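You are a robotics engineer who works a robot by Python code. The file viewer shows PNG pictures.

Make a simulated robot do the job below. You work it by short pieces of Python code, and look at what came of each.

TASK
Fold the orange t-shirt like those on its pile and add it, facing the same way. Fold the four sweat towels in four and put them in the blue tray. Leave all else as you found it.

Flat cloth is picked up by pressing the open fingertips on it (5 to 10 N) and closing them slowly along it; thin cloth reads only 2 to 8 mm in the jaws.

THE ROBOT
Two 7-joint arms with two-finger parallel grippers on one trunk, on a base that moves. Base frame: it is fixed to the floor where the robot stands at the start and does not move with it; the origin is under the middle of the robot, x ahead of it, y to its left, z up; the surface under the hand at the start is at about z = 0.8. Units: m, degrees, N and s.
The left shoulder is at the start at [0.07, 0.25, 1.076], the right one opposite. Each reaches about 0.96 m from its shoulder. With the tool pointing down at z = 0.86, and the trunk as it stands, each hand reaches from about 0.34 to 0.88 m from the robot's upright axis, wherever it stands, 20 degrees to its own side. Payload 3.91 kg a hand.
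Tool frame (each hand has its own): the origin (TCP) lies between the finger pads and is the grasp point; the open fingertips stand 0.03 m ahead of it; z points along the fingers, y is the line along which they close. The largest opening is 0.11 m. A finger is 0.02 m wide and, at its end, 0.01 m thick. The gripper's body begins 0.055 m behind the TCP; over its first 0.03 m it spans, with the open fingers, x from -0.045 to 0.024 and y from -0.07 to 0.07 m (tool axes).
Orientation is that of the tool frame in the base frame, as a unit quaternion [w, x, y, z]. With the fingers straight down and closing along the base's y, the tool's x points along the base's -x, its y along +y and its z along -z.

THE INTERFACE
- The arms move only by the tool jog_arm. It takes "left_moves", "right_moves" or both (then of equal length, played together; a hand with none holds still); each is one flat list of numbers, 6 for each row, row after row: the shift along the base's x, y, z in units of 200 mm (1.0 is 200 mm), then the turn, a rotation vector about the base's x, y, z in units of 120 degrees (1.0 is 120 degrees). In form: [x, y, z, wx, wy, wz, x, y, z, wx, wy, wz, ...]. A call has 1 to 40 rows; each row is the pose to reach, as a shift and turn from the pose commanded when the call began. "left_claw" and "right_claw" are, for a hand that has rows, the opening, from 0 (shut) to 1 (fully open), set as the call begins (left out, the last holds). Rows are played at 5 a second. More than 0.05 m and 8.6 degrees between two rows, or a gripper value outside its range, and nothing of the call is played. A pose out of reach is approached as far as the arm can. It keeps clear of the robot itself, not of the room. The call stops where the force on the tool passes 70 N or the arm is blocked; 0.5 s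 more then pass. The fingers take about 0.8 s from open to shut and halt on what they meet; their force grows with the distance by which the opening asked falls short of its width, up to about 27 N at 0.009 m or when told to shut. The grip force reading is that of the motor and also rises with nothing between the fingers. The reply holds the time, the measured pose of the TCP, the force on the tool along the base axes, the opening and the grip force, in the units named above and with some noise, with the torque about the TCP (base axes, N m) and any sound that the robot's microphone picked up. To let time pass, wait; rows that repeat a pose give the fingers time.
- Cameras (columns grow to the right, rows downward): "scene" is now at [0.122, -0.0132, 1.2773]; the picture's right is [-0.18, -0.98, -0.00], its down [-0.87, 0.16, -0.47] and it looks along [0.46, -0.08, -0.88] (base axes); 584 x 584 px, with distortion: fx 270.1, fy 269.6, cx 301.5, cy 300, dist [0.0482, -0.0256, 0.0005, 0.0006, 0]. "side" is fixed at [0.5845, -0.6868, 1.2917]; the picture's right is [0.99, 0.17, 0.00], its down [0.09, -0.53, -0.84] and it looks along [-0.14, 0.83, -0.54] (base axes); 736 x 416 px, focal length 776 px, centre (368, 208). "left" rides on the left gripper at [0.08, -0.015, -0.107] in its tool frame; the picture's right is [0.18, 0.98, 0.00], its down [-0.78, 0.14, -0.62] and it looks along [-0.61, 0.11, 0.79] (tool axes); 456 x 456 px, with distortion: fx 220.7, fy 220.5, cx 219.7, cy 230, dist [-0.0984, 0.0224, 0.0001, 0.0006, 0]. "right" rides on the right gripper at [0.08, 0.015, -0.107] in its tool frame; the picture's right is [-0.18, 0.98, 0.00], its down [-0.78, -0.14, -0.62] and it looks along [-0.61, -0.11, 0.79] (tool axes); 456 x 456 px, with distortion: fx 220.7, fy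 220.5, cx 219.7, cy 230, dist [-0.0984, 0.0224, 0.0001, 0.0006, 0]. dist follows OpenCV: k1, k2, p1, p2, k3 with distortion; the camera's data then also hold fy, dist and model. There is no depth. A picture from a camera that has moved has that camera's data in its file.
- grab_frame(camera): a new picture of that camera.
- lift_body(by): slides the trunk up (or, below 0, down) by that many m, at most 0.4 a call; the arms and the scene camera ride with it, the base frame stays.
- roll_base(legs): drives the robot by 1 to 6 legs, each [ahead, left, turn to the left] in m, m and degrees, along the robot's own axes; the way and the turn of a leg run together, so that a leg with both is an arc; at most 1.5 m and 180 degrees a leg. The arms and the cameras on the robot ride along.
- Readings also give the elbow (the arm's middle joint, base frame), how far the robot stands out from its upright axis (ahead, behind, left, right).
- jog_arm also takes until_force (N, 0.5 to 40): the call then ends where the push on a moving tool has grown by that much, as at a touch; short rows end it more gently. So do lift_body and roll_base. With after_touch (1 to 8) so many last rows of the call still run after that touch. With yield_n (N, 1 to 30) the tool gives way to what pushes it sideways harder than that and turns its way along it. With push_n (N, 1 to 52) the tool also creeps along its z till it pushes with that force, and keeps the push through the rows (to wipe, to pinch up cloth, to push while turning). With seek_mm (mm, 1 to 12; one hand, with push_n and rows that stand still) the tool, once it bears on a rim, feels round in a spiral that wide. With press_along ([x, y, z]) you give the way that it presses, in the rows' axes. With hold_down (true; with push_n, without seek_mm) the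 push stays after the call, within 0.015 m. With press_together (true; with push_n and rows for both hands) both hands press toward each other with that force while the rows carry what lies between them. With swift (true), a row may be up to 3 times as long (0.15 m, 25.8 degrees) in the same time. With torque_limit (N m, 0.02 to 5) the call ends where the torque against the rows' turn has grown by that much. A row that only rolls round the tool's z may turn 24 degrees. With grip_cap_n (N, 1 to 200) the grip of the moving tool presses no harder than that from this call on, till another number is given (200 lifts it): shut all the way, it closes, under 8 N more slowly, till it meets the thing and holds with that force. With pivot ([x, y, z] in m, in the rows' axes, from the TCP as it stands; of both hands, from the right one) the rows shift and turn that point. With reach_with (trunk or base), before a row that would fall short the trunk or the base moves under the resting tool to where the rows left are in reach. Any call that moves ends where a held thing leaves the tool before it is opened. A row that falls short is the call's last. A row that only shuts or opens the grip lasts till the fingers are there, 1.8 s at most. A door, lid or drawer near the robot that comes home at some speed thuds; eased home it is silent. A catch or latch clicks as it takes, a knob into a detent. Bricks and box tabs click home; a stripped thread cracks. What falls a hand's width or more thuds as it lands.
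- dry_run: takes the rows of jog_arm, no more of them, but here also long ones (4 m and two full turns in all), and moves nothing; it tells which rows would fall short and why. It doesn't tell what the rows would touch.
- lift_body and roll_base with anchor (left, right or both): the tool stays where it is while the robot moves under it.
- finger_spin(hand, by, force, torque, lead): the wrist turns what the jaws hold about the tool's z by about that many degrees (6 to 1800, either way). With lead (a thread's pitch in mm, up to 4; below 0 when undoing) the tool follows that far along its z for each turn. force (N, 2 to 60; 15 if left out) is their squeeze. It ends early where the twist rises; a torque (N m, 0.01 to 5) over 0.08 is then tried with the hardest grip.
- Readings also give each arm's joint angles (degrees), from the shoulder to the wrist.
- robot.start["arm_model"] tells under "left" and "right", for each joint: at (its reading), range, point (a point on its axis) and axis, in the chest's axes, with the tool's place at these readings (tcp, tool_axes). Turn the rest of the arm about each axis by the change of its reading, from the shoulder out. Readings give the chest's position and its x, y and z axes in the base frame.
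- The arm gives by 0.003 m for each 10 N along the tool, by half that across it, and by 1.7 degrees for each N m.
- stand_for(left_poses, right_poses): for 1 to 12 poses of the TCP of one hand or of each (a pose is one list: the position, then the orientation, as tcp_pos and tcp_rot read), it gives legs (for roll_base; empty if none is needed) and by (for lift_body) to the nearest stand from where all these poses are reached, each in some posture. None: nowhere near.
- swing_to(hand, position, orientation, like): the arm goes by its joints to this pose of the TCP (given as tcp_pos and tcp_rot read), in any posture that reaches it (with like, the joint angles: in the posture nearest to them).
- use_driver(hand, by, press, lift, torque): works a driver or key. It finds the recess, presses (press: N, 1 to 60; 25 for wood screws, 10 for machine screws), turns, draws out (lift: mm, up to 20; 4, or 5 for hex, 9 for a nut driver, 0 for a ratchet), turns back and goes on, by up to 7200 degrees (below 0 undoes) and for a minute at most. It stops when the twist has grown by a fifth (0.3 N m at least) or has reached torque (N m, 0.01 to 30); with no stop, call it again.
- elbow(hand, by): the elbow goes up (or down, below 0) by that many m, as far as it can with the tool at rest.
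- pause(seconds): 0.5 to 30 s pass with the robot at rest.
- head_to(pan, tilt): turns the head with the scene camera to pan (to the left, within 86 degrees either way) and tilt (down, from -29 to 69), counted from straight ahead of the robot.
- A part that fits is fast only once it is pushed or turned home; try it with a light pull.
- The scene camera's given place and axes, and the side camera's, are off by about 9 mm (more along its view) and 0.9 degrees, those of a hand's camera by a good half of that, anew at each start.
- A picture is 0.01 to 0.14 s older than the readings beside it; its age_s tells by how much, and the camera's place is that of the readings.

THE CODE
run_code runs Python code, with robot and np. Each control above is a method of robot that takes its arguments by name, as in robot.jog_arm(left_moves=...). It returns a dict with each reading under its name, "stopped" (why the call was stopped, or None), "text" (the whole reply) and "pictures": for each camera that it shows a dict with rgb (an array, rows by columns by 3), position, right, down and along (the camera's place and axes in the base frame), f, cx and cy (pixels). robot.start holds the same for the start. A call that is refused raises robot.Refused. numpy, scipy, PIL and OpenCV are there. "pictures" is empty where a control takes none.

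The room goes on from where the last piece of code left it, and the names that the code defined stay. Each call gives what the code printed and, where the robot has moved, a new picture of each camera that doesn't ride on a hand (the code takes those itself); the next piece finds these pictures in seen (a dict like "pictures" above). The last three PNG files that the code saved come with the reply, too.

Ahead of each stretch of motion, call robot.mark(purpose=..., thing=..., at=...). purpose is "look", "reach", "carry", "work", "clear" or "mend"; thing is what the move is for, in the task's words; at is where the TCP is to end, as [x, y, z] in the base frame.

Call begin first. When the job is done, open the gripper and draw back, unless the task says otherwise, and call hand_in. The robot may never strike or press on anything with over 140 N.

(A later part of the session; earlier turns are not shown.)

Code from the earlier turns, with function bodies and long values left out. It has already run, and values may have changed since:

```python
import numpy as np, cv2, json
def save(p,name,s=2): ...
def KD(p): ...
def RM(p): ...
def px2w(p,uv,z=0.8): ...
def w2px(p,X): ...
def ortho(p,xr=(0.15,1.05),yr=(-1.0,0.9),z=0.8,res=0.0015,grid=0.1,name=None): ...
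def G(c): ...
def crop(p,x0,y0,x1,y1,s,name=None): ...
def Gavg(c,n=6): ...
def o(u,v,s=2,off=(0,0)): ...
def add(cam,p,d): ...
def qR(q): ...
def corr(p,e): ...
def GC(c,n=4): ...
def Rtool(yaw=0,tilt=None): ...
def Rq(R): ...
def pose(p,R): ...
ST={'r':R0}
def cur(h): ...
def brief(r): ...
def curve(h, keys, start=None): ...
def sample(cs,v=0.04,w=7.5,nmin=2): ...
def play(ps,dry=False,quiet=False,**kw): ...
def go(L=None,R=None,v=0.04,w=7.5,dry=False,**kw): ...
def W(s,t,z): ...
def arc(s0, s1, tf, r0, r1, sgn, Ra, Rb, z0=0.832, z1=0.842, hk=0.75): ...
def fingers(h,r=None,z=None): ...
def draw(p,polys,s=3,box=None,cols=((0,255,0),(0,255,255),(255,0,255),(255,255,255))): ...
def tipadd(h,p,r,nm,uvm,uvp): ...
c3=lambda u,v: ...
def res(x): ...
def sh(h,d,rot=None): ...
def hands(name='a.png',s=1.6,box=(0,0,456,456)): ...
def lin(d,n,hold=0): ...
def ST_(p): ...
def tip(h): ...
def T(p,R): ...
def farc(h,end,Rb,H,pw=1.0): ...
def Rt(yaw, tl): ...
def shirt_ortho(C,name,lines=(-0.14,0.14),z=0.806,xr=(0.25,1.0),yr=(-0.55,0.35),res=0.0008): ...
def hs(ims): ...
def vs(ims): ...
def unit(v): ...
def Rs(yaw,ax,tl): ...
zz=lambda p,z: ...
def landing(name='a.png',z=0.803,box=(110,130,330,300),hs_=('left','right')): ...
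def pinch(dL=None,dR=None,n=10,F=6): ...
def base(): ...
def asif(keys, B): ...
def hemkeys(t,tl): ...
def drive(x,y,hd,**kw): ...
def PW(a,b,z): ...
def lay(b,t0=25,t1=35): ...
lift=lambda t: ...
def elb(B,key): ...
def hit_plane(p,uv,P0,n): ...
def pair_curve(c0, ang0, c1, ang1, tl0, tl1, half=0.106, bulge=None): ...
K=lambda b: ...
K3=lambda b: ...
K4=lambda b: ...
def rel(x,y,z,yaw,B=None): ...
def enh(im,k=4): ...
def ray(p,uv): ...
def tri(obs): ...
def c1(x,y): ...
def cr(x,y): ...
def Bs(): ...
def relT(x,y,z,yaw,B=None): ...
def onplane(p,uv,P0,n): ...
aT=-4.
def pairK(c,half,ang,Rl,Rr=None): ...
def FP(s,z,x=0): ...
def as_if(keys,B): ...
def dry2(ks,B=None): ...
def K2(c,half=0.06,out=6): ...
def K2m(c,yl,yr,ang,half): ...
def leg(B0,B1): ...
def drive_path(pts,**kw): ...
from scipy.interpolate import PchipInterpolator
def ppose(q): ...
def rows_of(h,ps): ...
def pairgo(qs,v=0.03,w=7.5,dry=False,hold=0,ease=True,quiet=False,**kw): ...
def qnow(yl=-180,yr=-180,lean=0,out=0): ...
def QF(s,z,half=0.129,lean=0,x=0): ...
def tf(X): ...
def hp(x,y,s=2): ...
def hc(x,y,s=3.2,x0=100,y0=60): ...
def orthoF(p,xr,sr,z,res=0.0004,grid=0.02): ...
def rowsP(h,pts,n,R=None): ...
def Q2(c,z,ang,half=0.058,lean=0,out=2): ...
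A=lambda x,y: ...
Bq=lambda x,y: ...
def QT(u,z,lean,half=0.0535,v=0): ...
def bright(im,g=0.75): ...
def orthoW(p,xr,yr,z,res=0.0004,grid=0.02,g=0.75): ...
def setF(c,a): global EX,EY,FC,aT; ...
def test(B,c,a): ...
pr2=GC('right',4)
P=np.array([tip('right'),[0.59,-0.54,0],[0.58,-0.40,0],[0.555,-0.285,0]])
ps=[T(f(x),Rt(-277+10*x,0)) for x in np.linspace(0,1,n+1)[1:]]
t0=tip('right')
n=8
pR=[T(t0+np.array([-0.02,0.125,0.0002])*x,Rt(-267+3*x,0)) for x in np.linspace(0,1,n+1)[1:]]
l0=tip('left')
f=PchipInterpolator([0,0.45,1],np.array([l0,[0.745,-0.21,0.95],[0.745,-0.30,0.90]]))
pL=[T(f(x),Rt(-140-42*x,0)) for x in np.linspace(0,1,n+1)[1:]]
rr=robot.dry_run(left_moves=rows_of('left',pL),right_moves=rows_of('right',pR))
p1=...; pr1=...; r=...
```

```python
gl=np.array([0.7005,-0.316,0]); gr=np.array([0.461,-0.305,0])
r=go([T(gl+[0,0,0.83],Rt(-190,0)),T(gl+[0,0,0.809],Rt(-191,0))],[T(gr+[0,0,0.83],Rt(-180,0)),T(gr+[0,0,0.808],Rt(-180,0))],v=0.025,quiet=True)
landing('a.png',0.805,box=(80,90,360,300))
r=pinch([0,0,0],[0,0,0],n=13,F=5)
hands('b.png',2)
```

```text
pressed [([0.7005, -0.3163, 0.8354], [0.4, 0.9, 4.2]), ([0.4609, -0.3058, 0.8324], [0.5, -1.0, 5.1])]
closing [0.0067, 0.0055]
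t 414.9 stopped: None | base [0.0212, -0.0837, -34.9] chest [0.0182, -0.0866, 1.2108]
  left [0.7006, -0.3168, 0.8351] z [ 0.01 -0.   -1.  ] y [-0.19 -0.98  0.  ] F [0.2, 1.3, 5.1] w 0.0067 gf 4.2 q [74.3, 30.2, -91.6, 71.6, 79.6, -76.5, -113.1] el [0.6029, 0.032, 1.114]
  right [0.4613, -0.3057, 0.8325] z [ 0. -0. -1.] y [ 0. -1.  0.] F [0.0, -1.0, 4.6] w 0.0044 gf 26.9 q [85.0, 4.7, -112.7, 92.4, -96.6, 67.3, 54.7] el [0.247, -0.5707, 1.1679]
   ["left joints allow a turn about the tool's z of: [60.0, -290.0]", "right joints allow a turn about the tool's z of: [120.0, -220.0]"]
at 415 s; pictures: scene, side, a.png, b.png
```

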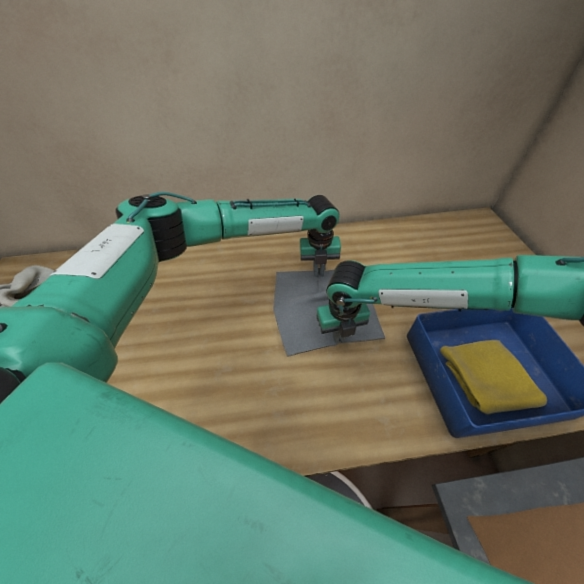

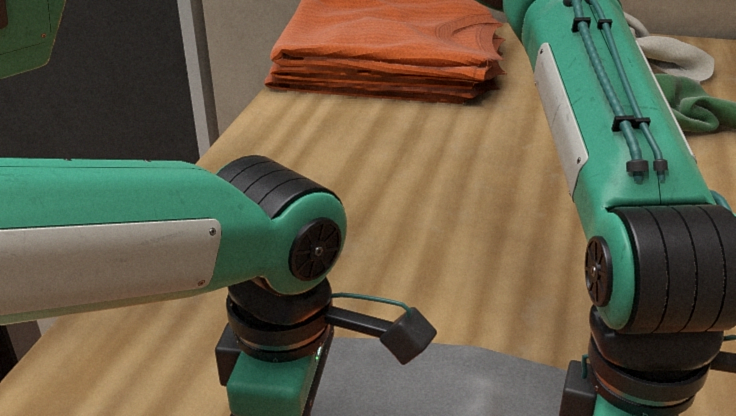

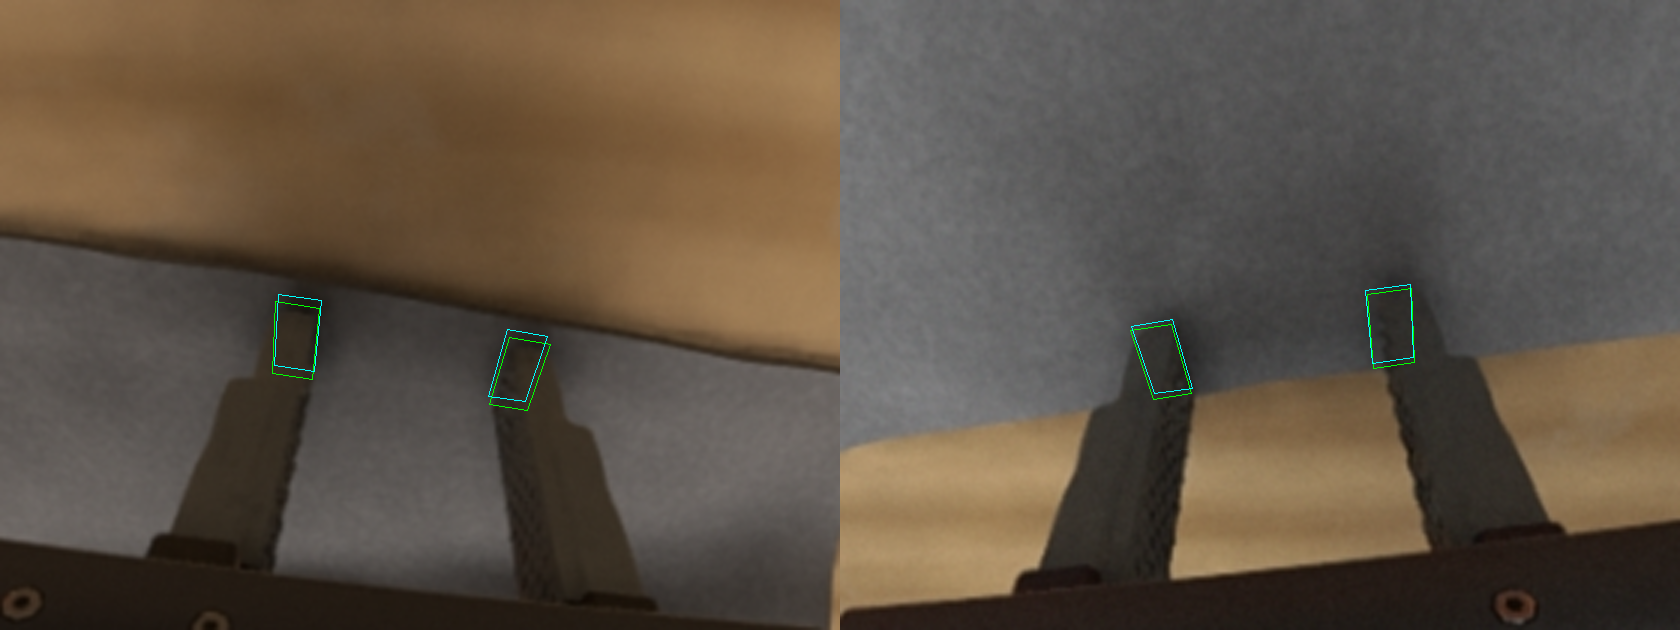

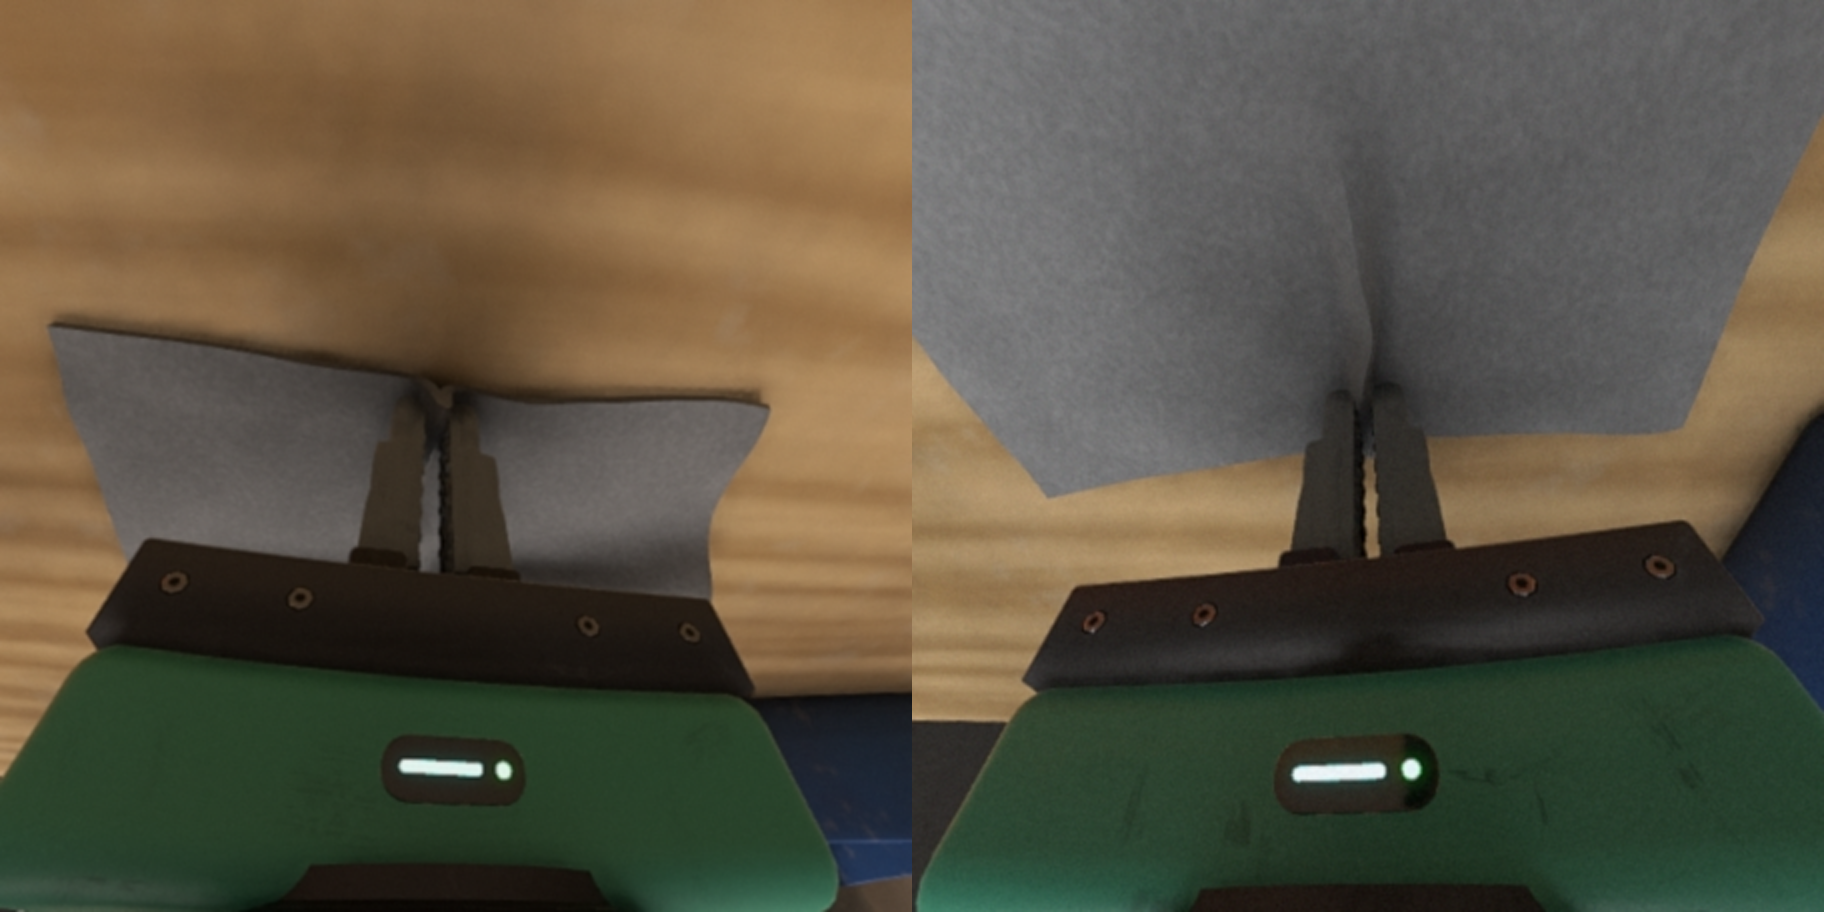

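```python
robot.mark(purpose="work", thing="grey sweat towel, first fold", at=[0.60,-0.15,0.85])
q=qnow(); q[6]=-191-q[3]; q[7]=-180-q[3]; print(q)
setF((0.595,-0.31),-2)
qs=[q,np.array([0.585,-0.311,0.85,-2.5,0.127,0,-185,-179,0]),QF(-0.005,0.10,0.131),QF(-0.015,0.155,0.1315)]
lay=[QF(0.03,0.135,0.1315,-5),QF(0.075,0.11,0.1315,-12),QF(0.125,0.068,0.1315,-20),QF(0.16,0.035,0.1315,-27),QF(0.172,0.02,0.1315,-28),QF(0.2,0.04,0.1315,-20)]
if pairgo(qs+lay,v=0.02,dry=True):
    r=pairgo(qs,v=0.018,left_claw=0.0,right_claw=0.0,grip_cap_n=200,hold=1)
    hands('b.png',2)
    p1=GC('scene',4); crop(p1,230,190,430,370,5,'a.png')
```

```text
[ 5.81033913e-01 -3.11348391e-01  8.03800420e-01 -2.67225335e+00
  1.19864136e-01  0.00000000e+00 -1.88327747e+02 -1.77327747e+02
  0.00000000e+00]
DRY 25 right hand would fall short: row 22, 23, 24, 25 (row 22: the arm would meet the robot's body; short by 0.019 m and 2.0 degrees; no clear posture reaches the last pose from here; it does with the base 0.071 m ahead and 0.071 to the left; it does with the tool turned by [15.0, -1.0, 0.0] degrees about the base axes; with reach_with the robot looks for a place from which the rows are in reach)
at 415 s; pictures: scene, side
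```

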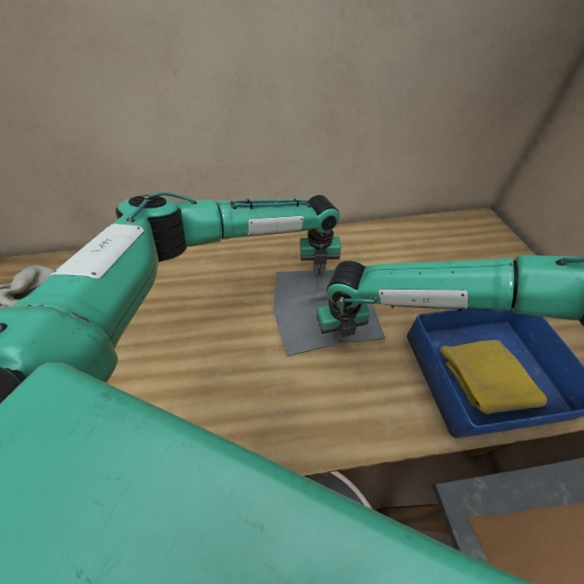

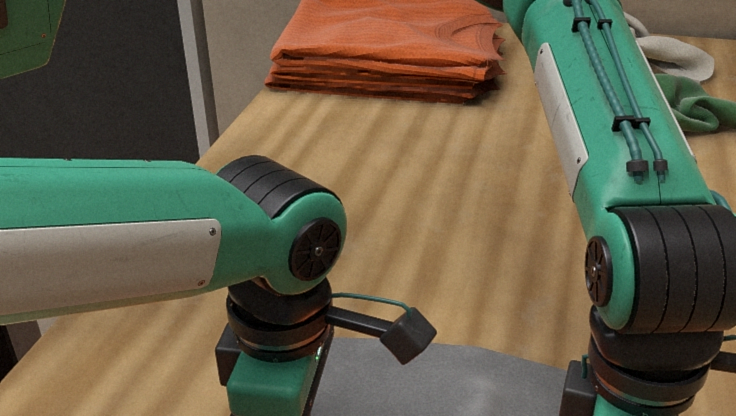

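```python
setF((0.605,-0.37),-2)
qs=[q,np.array([0.587,-0.313,0.85,-2.5,0.127,0,-185,-179,0]),QF(0.035,0.105,0.131),QF(-0.015,0.155,0.1315)]
lay=[QF(0.03,0.135,0.1315,-5),QF(0.075,0.11,0.1315,-12),QF(0.125,0.068,0.1315,-20),QF(0.16,0.035,0.1315,-27),QF(0.172,0.02,0.1315,-28),QF(0.2,0.04,0.1315,-20)]
if pairgo(qs+lay,v=0.02,dry=True):
    r=pairgo(qs,v=0.018,left_claw=0.0,right_claw=0.0,grip_cap_n=200,hold=1)
    hands('b.png',2)
    p1=GC('scene',4); crop(p1,230,190,430,370,5,'a.png')
```

```text
DRY 27 every row is in reach
t 417.8 stopped: None | base [0.0212, -0.0836, -34.9] chest [0.0192, -0.0872, 1.2091]
  left [0.7365, -0.3893, 0.9841] z [-0.01 -0.   -1.  ] y [-0.04 -1.    0.  ] F [0.1, 0.2, -0.7] w 0.0042 gf 26.8 q [85.7, 20.1, -86.7, 56.5, 85.9, -89.2, -110.8] el [0.598, -0.0431, 1.181]
  right [0.4728, -0.3798, 0.9854] z [-0.01  0.   -1.  ] y [-0.03 -1.   -0.  ] F [0.0, -0.3, -0.3] w 0.0044 gf 27.3 q [96.8, 14.6, -103.1, 96.1, -84.2, 78.3, 46.7] el [0.202, -0.6221, 1.2502]
   ["left joints allow a turn about the tool's z of: [60.0, -280.0]", "right joints allow a turn about the tool's z of: [150.0, -210.0]"]
at 419 s; pictures: scene, side, b.png, a.png
```

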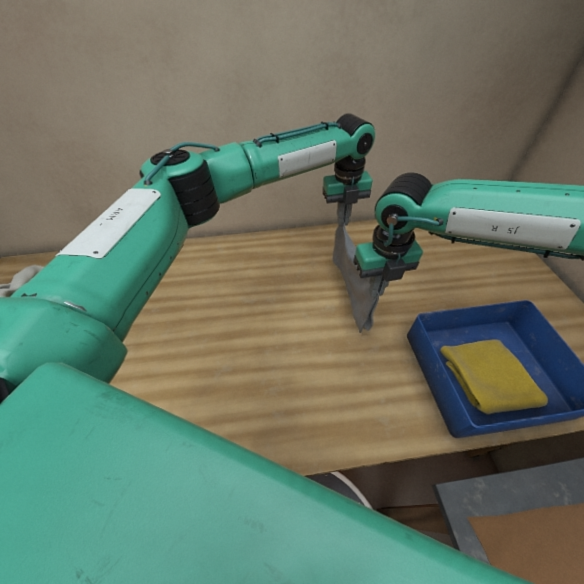

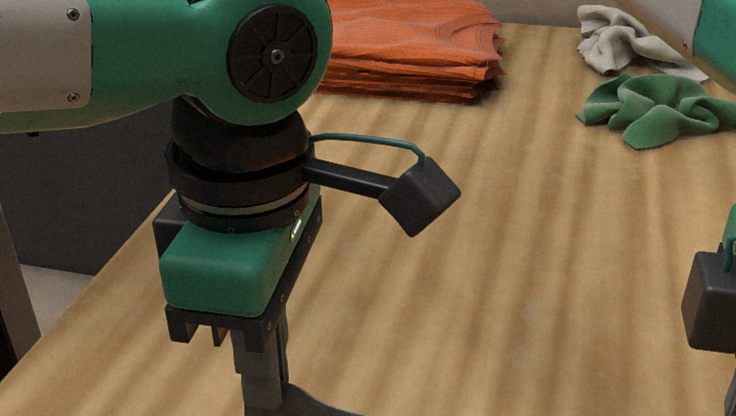

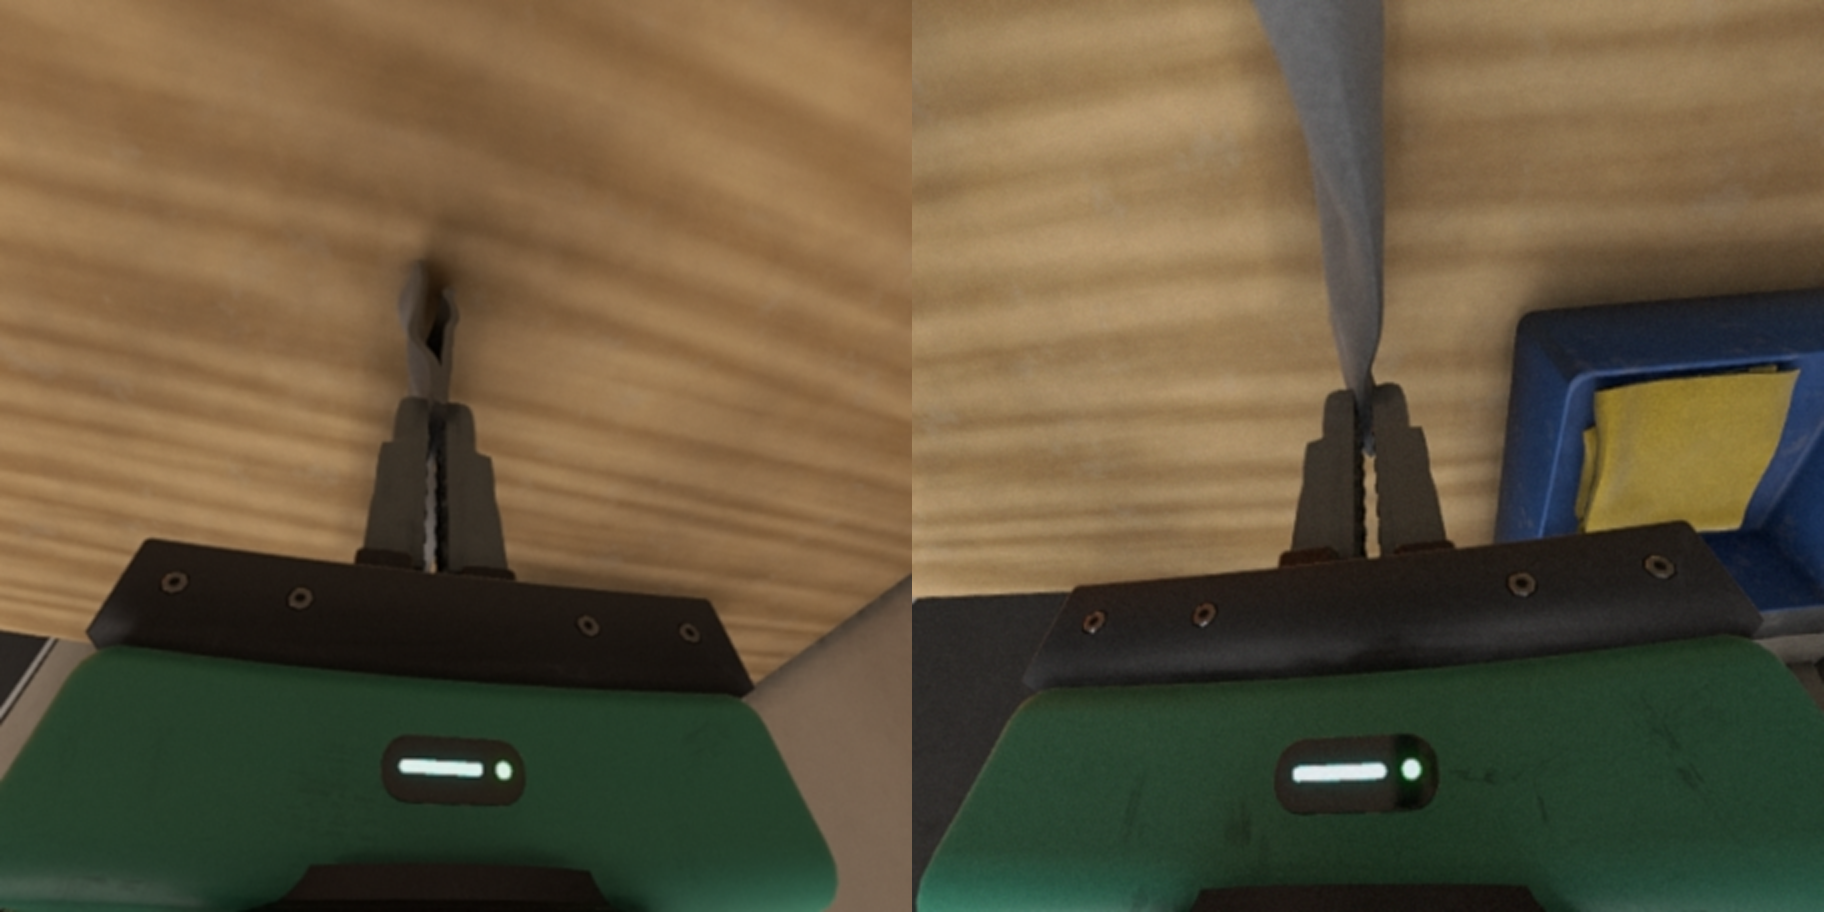

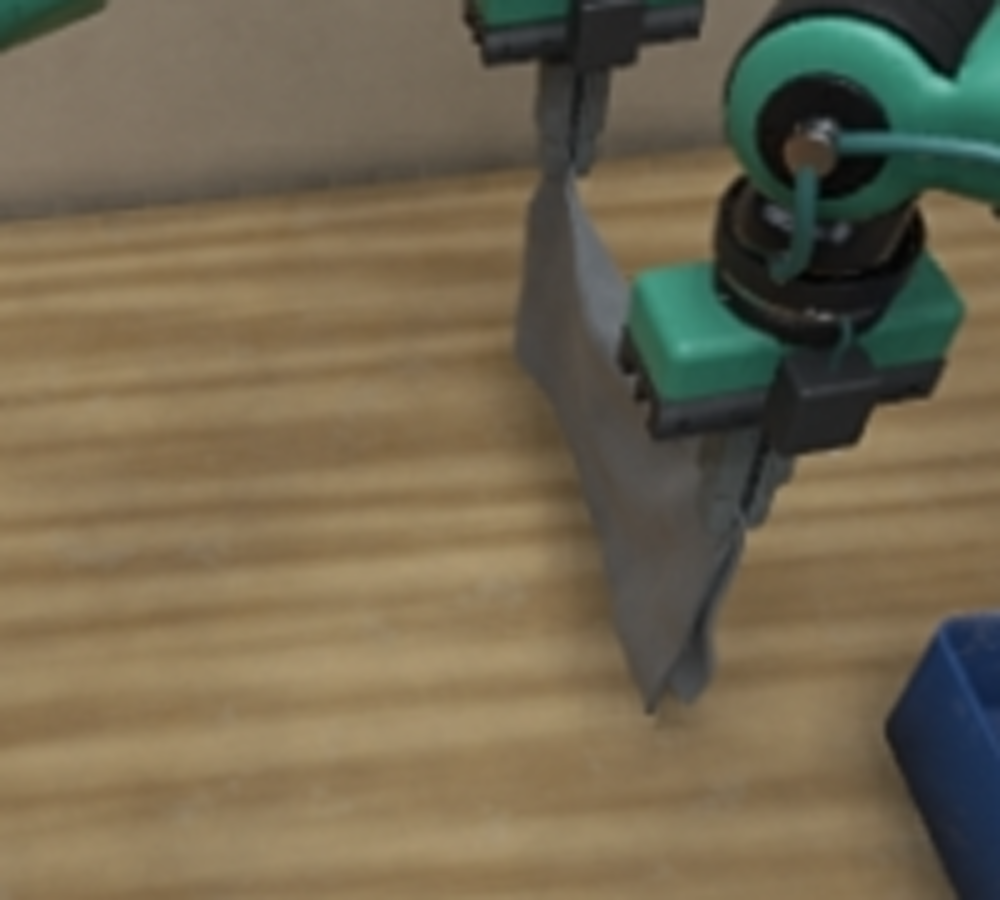

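```python
hf=0.1345
lay=[ST['q'],QF(0.03,0.138,hf,-5),QF(0.075,0.112,hf,-12),QF(0.125,0.068,hf,-20),QF(0.16,0.035,hf,-27),QF(0.174,0.018,hf,-28)]
r=pairgo(lay,v=0.016)
a=hs([G('left')['rgb'][60:300,100:440],G('right')['rgb'][60:300,100:440]])
robot.mark(purpose="clear", thing="grey sweat towel", at=list(FP(0.2,0.08)))
r=pairgo([ST['q'],QF(0.184,0.022,hf,-27),QF(0.20,0.038,hf,-20),QF(0.195,0.065,hf,-8)],v=0.009,left_claw=0.36,right_claw=0.36)
pl1=GC('left',6); p1=GC('scene',6); pr1=GC('right',6)
save(bright(a),'a.png',2.6)
save(hs([orthoF(p,(-0.19,0.19),(0.0,0.24),0.809,0.0005) for p in (pl1,pr1,p1)]),'b.png',1.25)
```

```text
t 424.6 stopped: None | base [0.0212, -0.0837, -34.9] chest [0.0193, -0.0861, 1.21]
  left [0.7459, -0.1864, 0.8467] z [-0.01 -0.46 -0.89] y [-0.03 -0.89  0.46] F [0.1, 0.3, 0.2] w 0.0042 gf 26.9 q [62.5, 56.4, -78.8, 86.1, 90.6, -53.1, -123.2] el [0.5771, 0.2199, 1.103]
  right [0.4767, -0.1776, 0.8461] z [-0.01 -0.47 -0.88] y [-0.04 -0.88  0.47] F [0.2, -0.8, 0.0] w 0.0042 gf 27.2 q [83.5, -23.3, -115.0, 76.8, -101.1, 92.8, 70.6] el [0.3229, -0.393, 1.1608]
   ["left joints allow a turn about the tool's z of: [40.0, -290.0]", "right joints allow a turn about the tool's z of: [100.0, -240.0]"]
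t 427.4 stopped: None | base [0.0212, -0.0837, -34.9] chest [0.0191, -0.0864, 1.2092]
  left [0.746, -0.176, 0.8968] z [-0.   -0.14 -0.99] y [-0.03 -0.99  0.14] F [0.3, 0.2, -0.4] w 0.0393 gf 0.0 q [74.1, 52.9, -84.7, 87.0, 83.9, -74.4, -113.2] el [0.597, 0.187, 1.1401]
  right [0.4784, -0.1656, 0.8967] z [-0.01 -0.14 -0.99] y [-0.03 -0.99  0.14] F [0.5, -0.8, -0.1] w 0.0393 gf 0.0 q [82.5, -13.3, -101.7, 85.4, -99.7, 87.2, 67.0] el [0.305, -0.4588, 1.154]
   ["left joints allow a turn about the tool's z of: [50.0, -280.0]", "right joints allow a turn about the tool's z of: [120.0, -240.0]"]
at 427 s; pictures: scene, side, a.png, b.png
```

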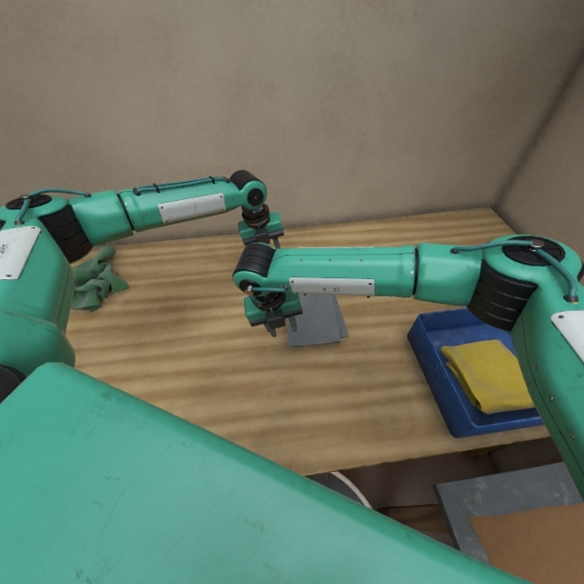

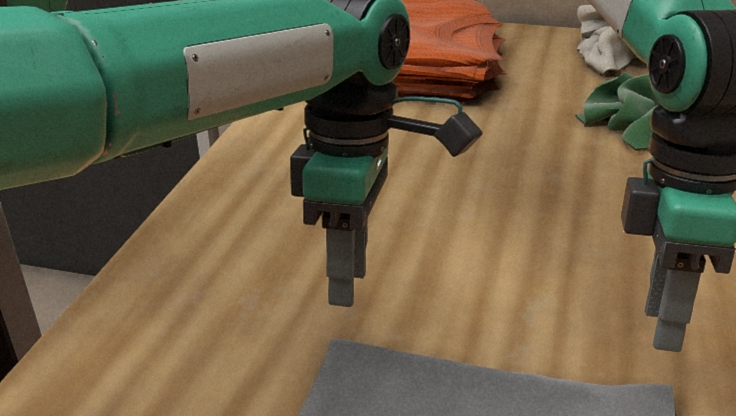

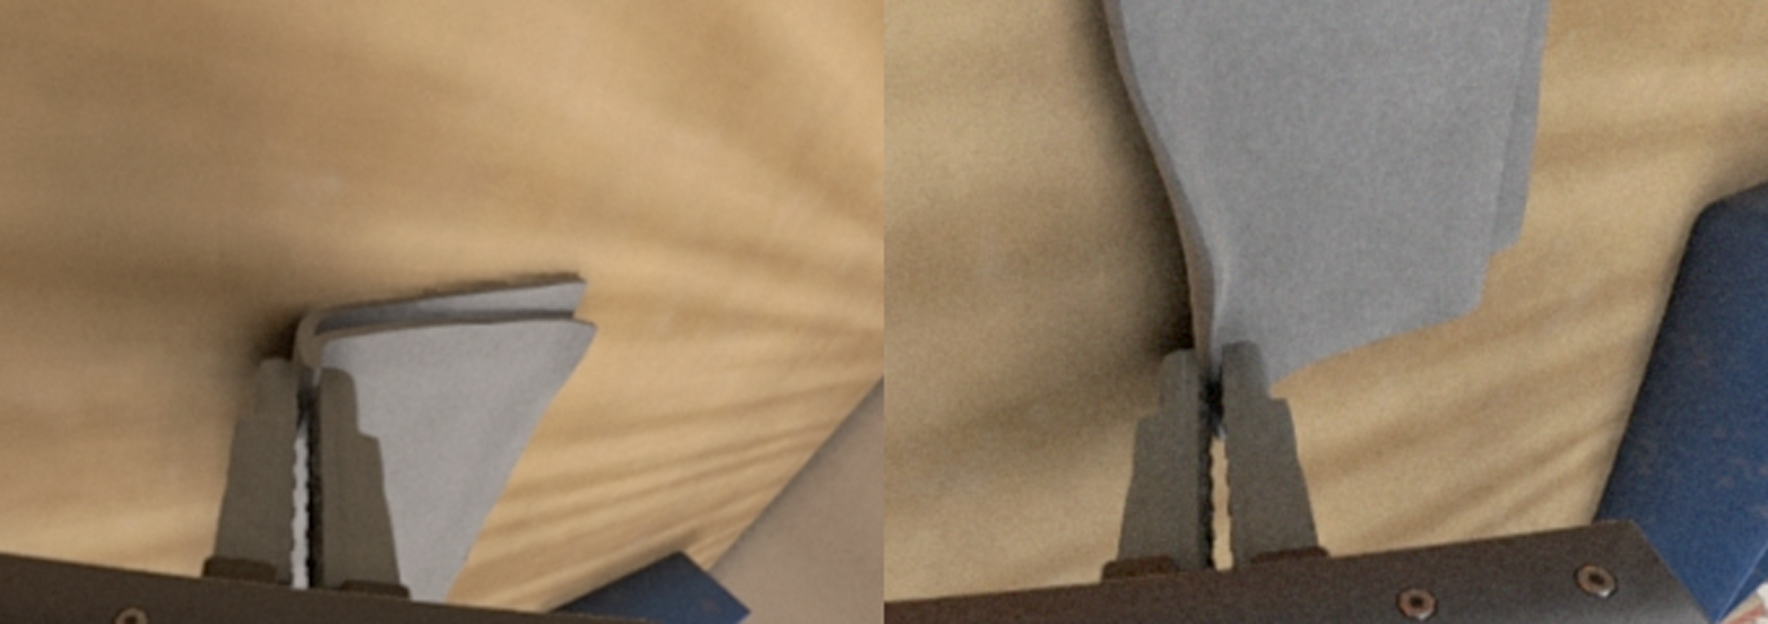

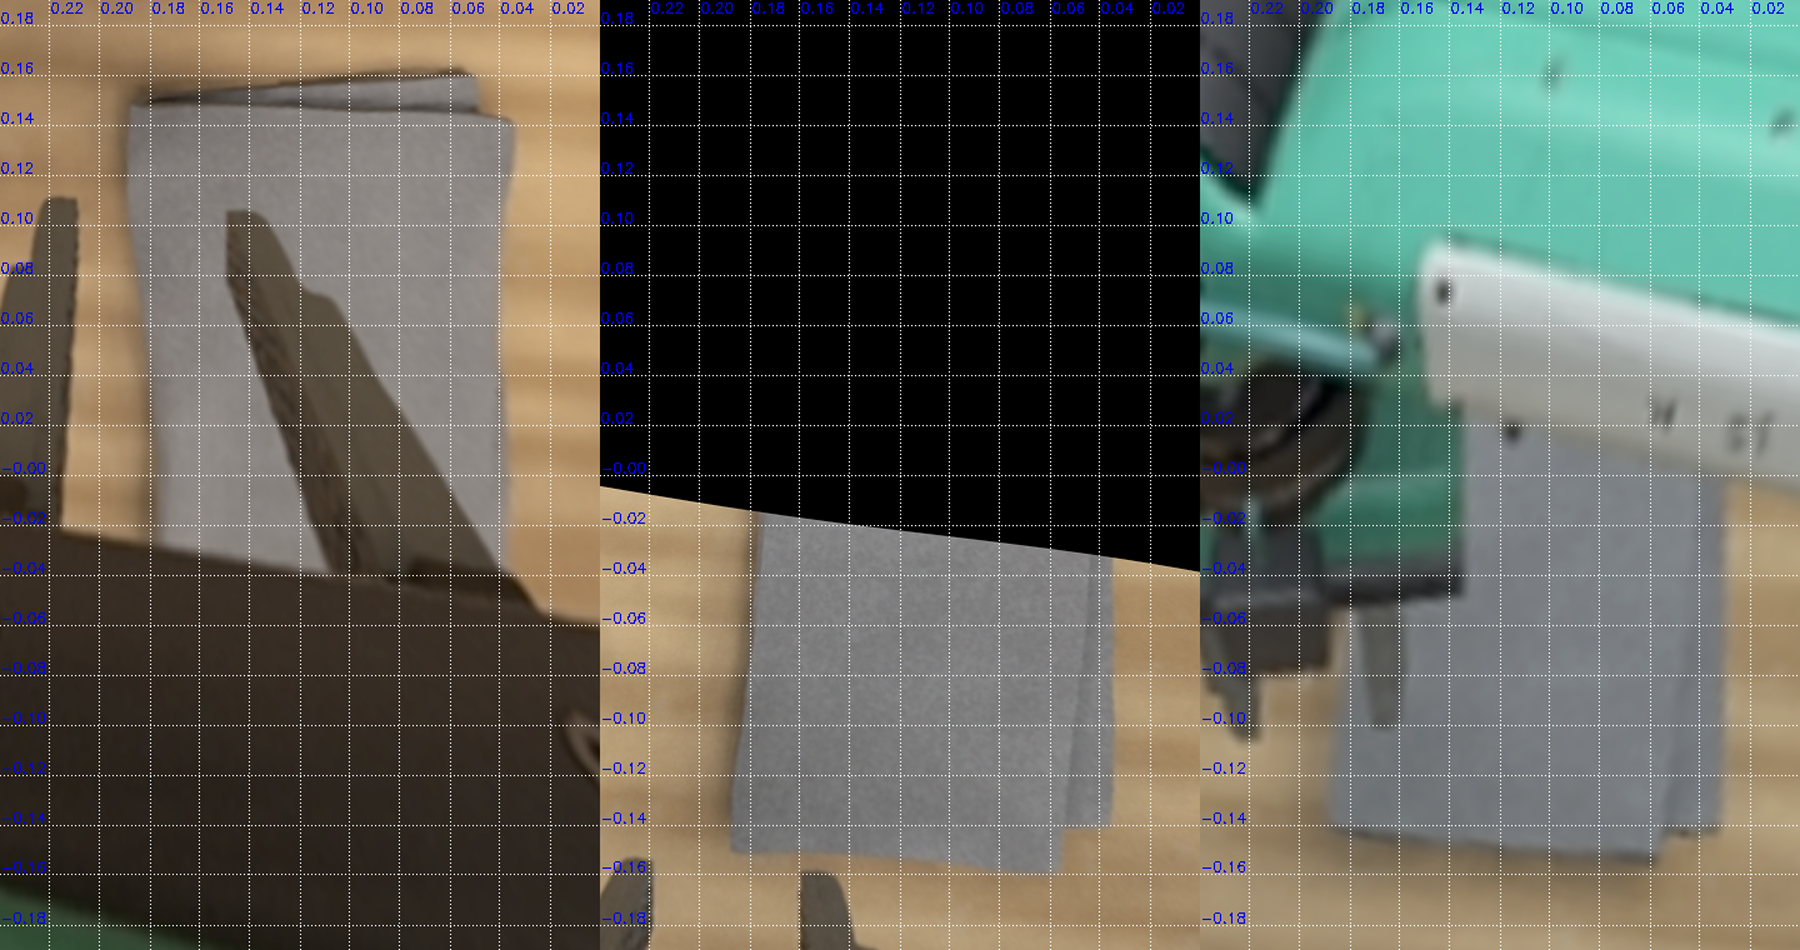

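```python
C2=FP(0.1075,0,0.012); A2=aT+90
robot.mark(purpose="reach", thing="grey sweat towel, middle line", at=list(C2+[0,0,0.04]))
q0=ST['q']
qm=np.array([*(FP(0.15,0.075,0.0)),25,0.10,0,-180,-255,0])
qs=[q0,qm,Q2(C2,0.84,A2,0.054,out=3)]
if pairgo(qs,v=0.03,w=8.2,dry=True):
    r=pairgo(qs,v=0.03,w=8.2,left_claw=0.06/0.11,right_claw=0.06/0.11)
    pl1=GC('left',6); pr1=GC('right',6)
    save(hs([orthoF(p,(-0.19,0.19),(0.0,0.24),0.809,0.0005) for p in (pl1,pr1)]),'a.png',1.4)
    print(tf(tip('left')),tf(tip('right')))
```

```text
DRY 16 every row is in reach
t 431.0 stopped: None | base [0.0212, -0.0836, -34.9] chest [0.0192, -0.0867, 1.2094]
  left [0.623, -0.2077, 0.87] z [-0.   -0.05 -1.  ] y [ 1.   -0.04 -0.  ] F [0.5, 0.3, -0.1] w 0.0603 gf 0.0 q [69.1, 49.5, -84.6, 103.1, 74.5, -79.8, -3.0] el [0.5961, 0.1689, 1.112]
  right [0.6179, -0.3188, 0.8699] z [-0.    0.04 -1.  ] y [-1.    0.04  0.01] F [0.4, -0.4, -0.2] w 0.0603 gf 0.0 q [76.3, -8.3, -92.2, 54.8, -98.8, 80.9, 120.9] el [0.2868, -0.4869, 1.115]
   ["left joints allow a turn about the tool's z of: [170.0, -150.0]", "right joints allow a turn about the tool's z of: [50.0, -170.0]"]
[[0.0123 0.1613 0.038 ]] [[0.011  0.0529 0.0379]]
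at 431 s; pictures: scene, side, a.png
```

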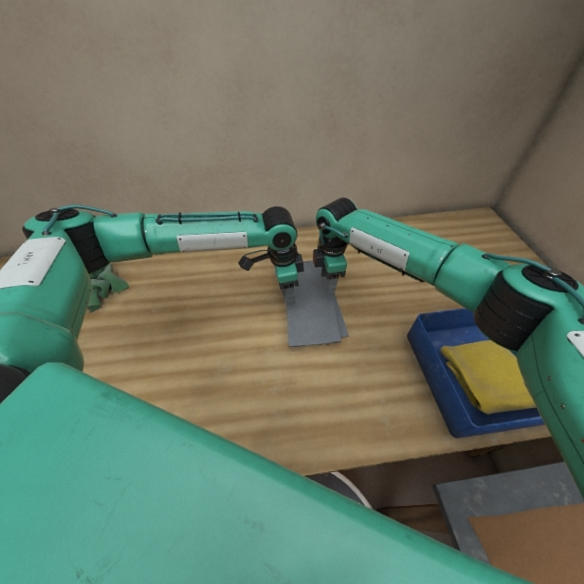

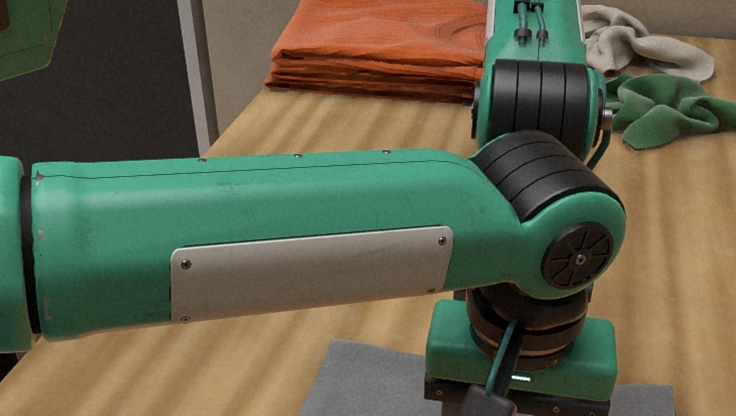

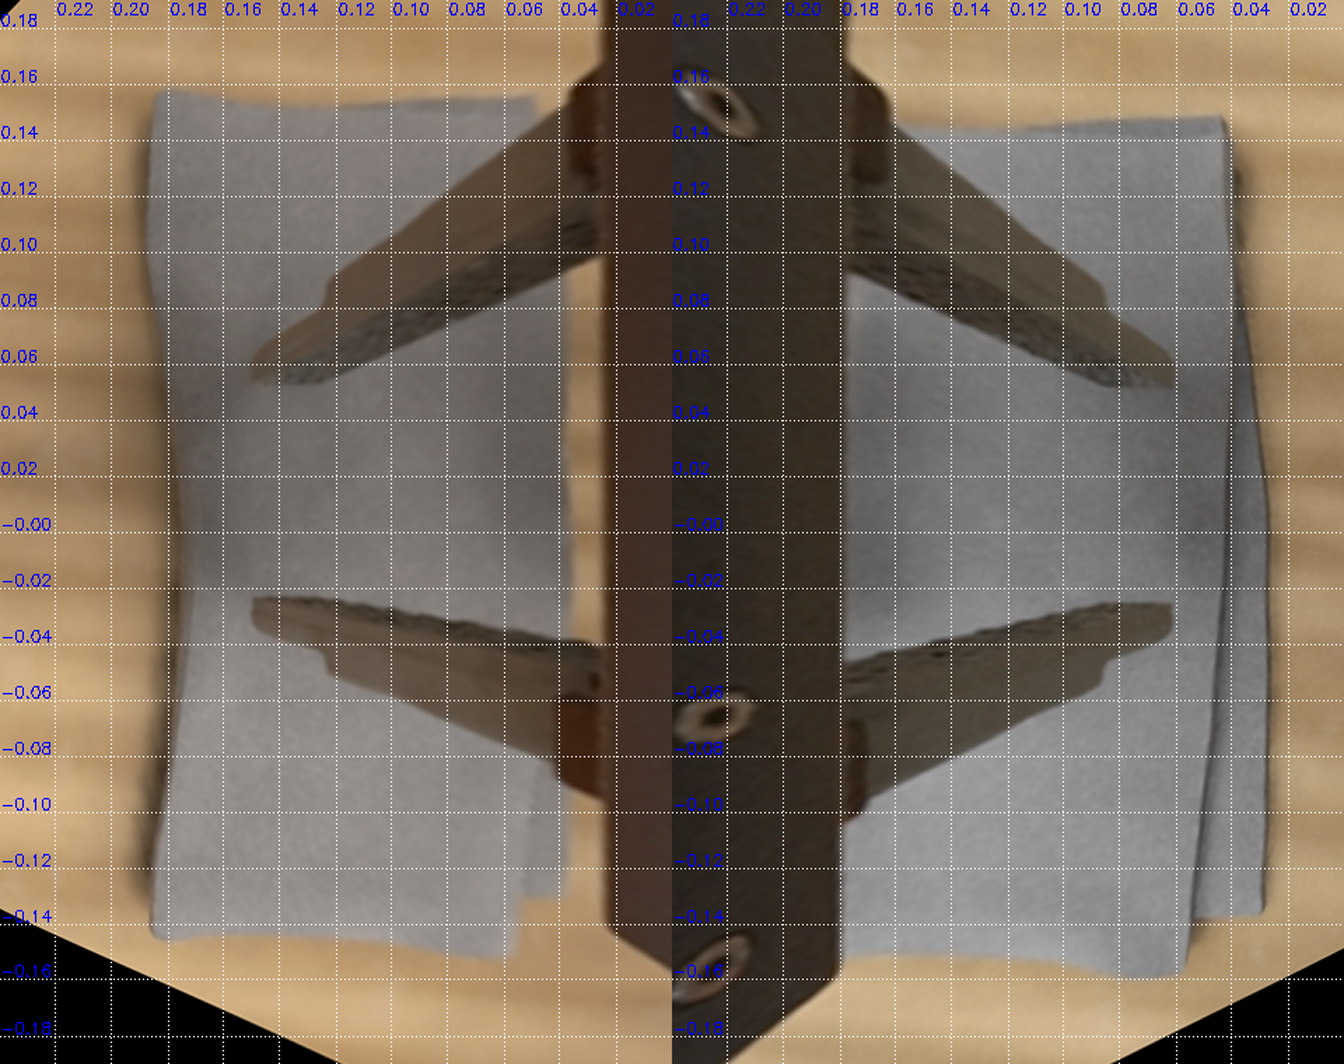

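```python
C2=FP(0.1065,0,0.014)
q1=Q2(C2,0.812,84.0,0.053,out=3); q1[6]+=3.5; q1[7]+=3.5
r=pairgo([ST['q'],q1],v=0.012,quiet=True)
r=pinch([0,0,0],[0,0,0],n=16,F=8)
a=hs([G('left')['rgb'][100:330],G('right')['rgb'][100:330]])
robot.mark(purpose="work", thing="grey sweat towel, second fold", at=[C2[0],C2[1],1.02])
q=qnow(-176.5,-356.5,0,3); print(q)
q1=q.copy(); q1[2]=0.87
q2=q.copy(); q2[2]=0.975; q2[1]-=0.015; q2[0]-=0.005
r=pairgo([q,q1,q2],v=0.02,left_claw=0.0,right_claw=0.0,grip_cap_n=200)
b=hs([G('left')['rgb'][70:300],G('right')['rgb'][70:300]])
save(bright(vs([a,b])),'a.png',2)
p1=GC('scene',4); crop(p1,250,200,400,370,6,'b.png')
```

```text
pressed [([0.6276, -0.2109, 0.8393], [1.1, -0.1, 4.9]), ([0.6175, -0.3182, 0.8353], [-0.5, -1.2, 6.5])]
closing [0.021, 0.0212]
t 441.3 stopped: None | base [0.0212, -0.0836, -34.9] chest [0.0176, -0.0861, 1.2094]
  left [0.6272, -0.2111, 0.8389] z [-0.   -0.06 -1.  ] y [ 1.   -0.05 -0.  ] F [0.0, -0.7, 8.6] w 0.0073 gf 24.6 q [66.3, 48.1, -85.0, 99.8, 72.4, -77.0, -5.2] el [0.593, 0.162, 1.0969]
  right [0.6178, -0.3169, 0.835] z [ 0.01  0.05 -1.  ] y [-1.    0.05 -0.01] F [0.0, 0.2, 9.9] w 0.0124 gf 25.4 q [73.5, -9.1, -93.4, 52.1, -100.1, 77.6, 119.9] el [0.285, -0.479, 1.0961]
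   ["left joints allow a turn about the tool's z of: [170.0, -140.0]", "right joints allow a turn about the tool's z of: [50.0, -170.0]"]
[ 6.22603678e-01 -2.64024025e-01  8.06995017e-01  8.49697294e+01
  5.14695339e-02  0.00000000e+00 -1.76500000e+02 -3.56500000e+02
  3.00000000e+00]
t 443.7 stopped: None | base [0.0212, -0.0836, -34.9] chest [0.0188, -0.0865, 1.2096]
  left [0.623, -0.2256, 1.001] z [-0.01 -0.05 -1.  ] y [ 1.   -0.03 -0.01] F [0.1, -1.5, -0.3] w 0.0069 gf 23.1 q [78.7, 48.3, -77.7, 105.1, 84.1, -92.6, -0.7] el [0.6082, 0.153, 1.1582]
  right [0.6127, -0.3321, 1.0008] z [ 0.    0.06 -1.  ] y [-1.    0.02 -0.  ] F [0.6, 0.8, -0.5] w 0.0113 gf 23.2 q [86.0, -4.3, -86.4, 62.4, -92.9, 89.7, 122.8] el [0.2828, -0.5179, 1.182]
   ["left joints allow a turn about the tool's z of: [170.0, -140.0]", "right joints allow a turn about the tool's z of: [50.0, -160.0]"]
at 445 s; pictures: scene, side, a.png, b.png
```

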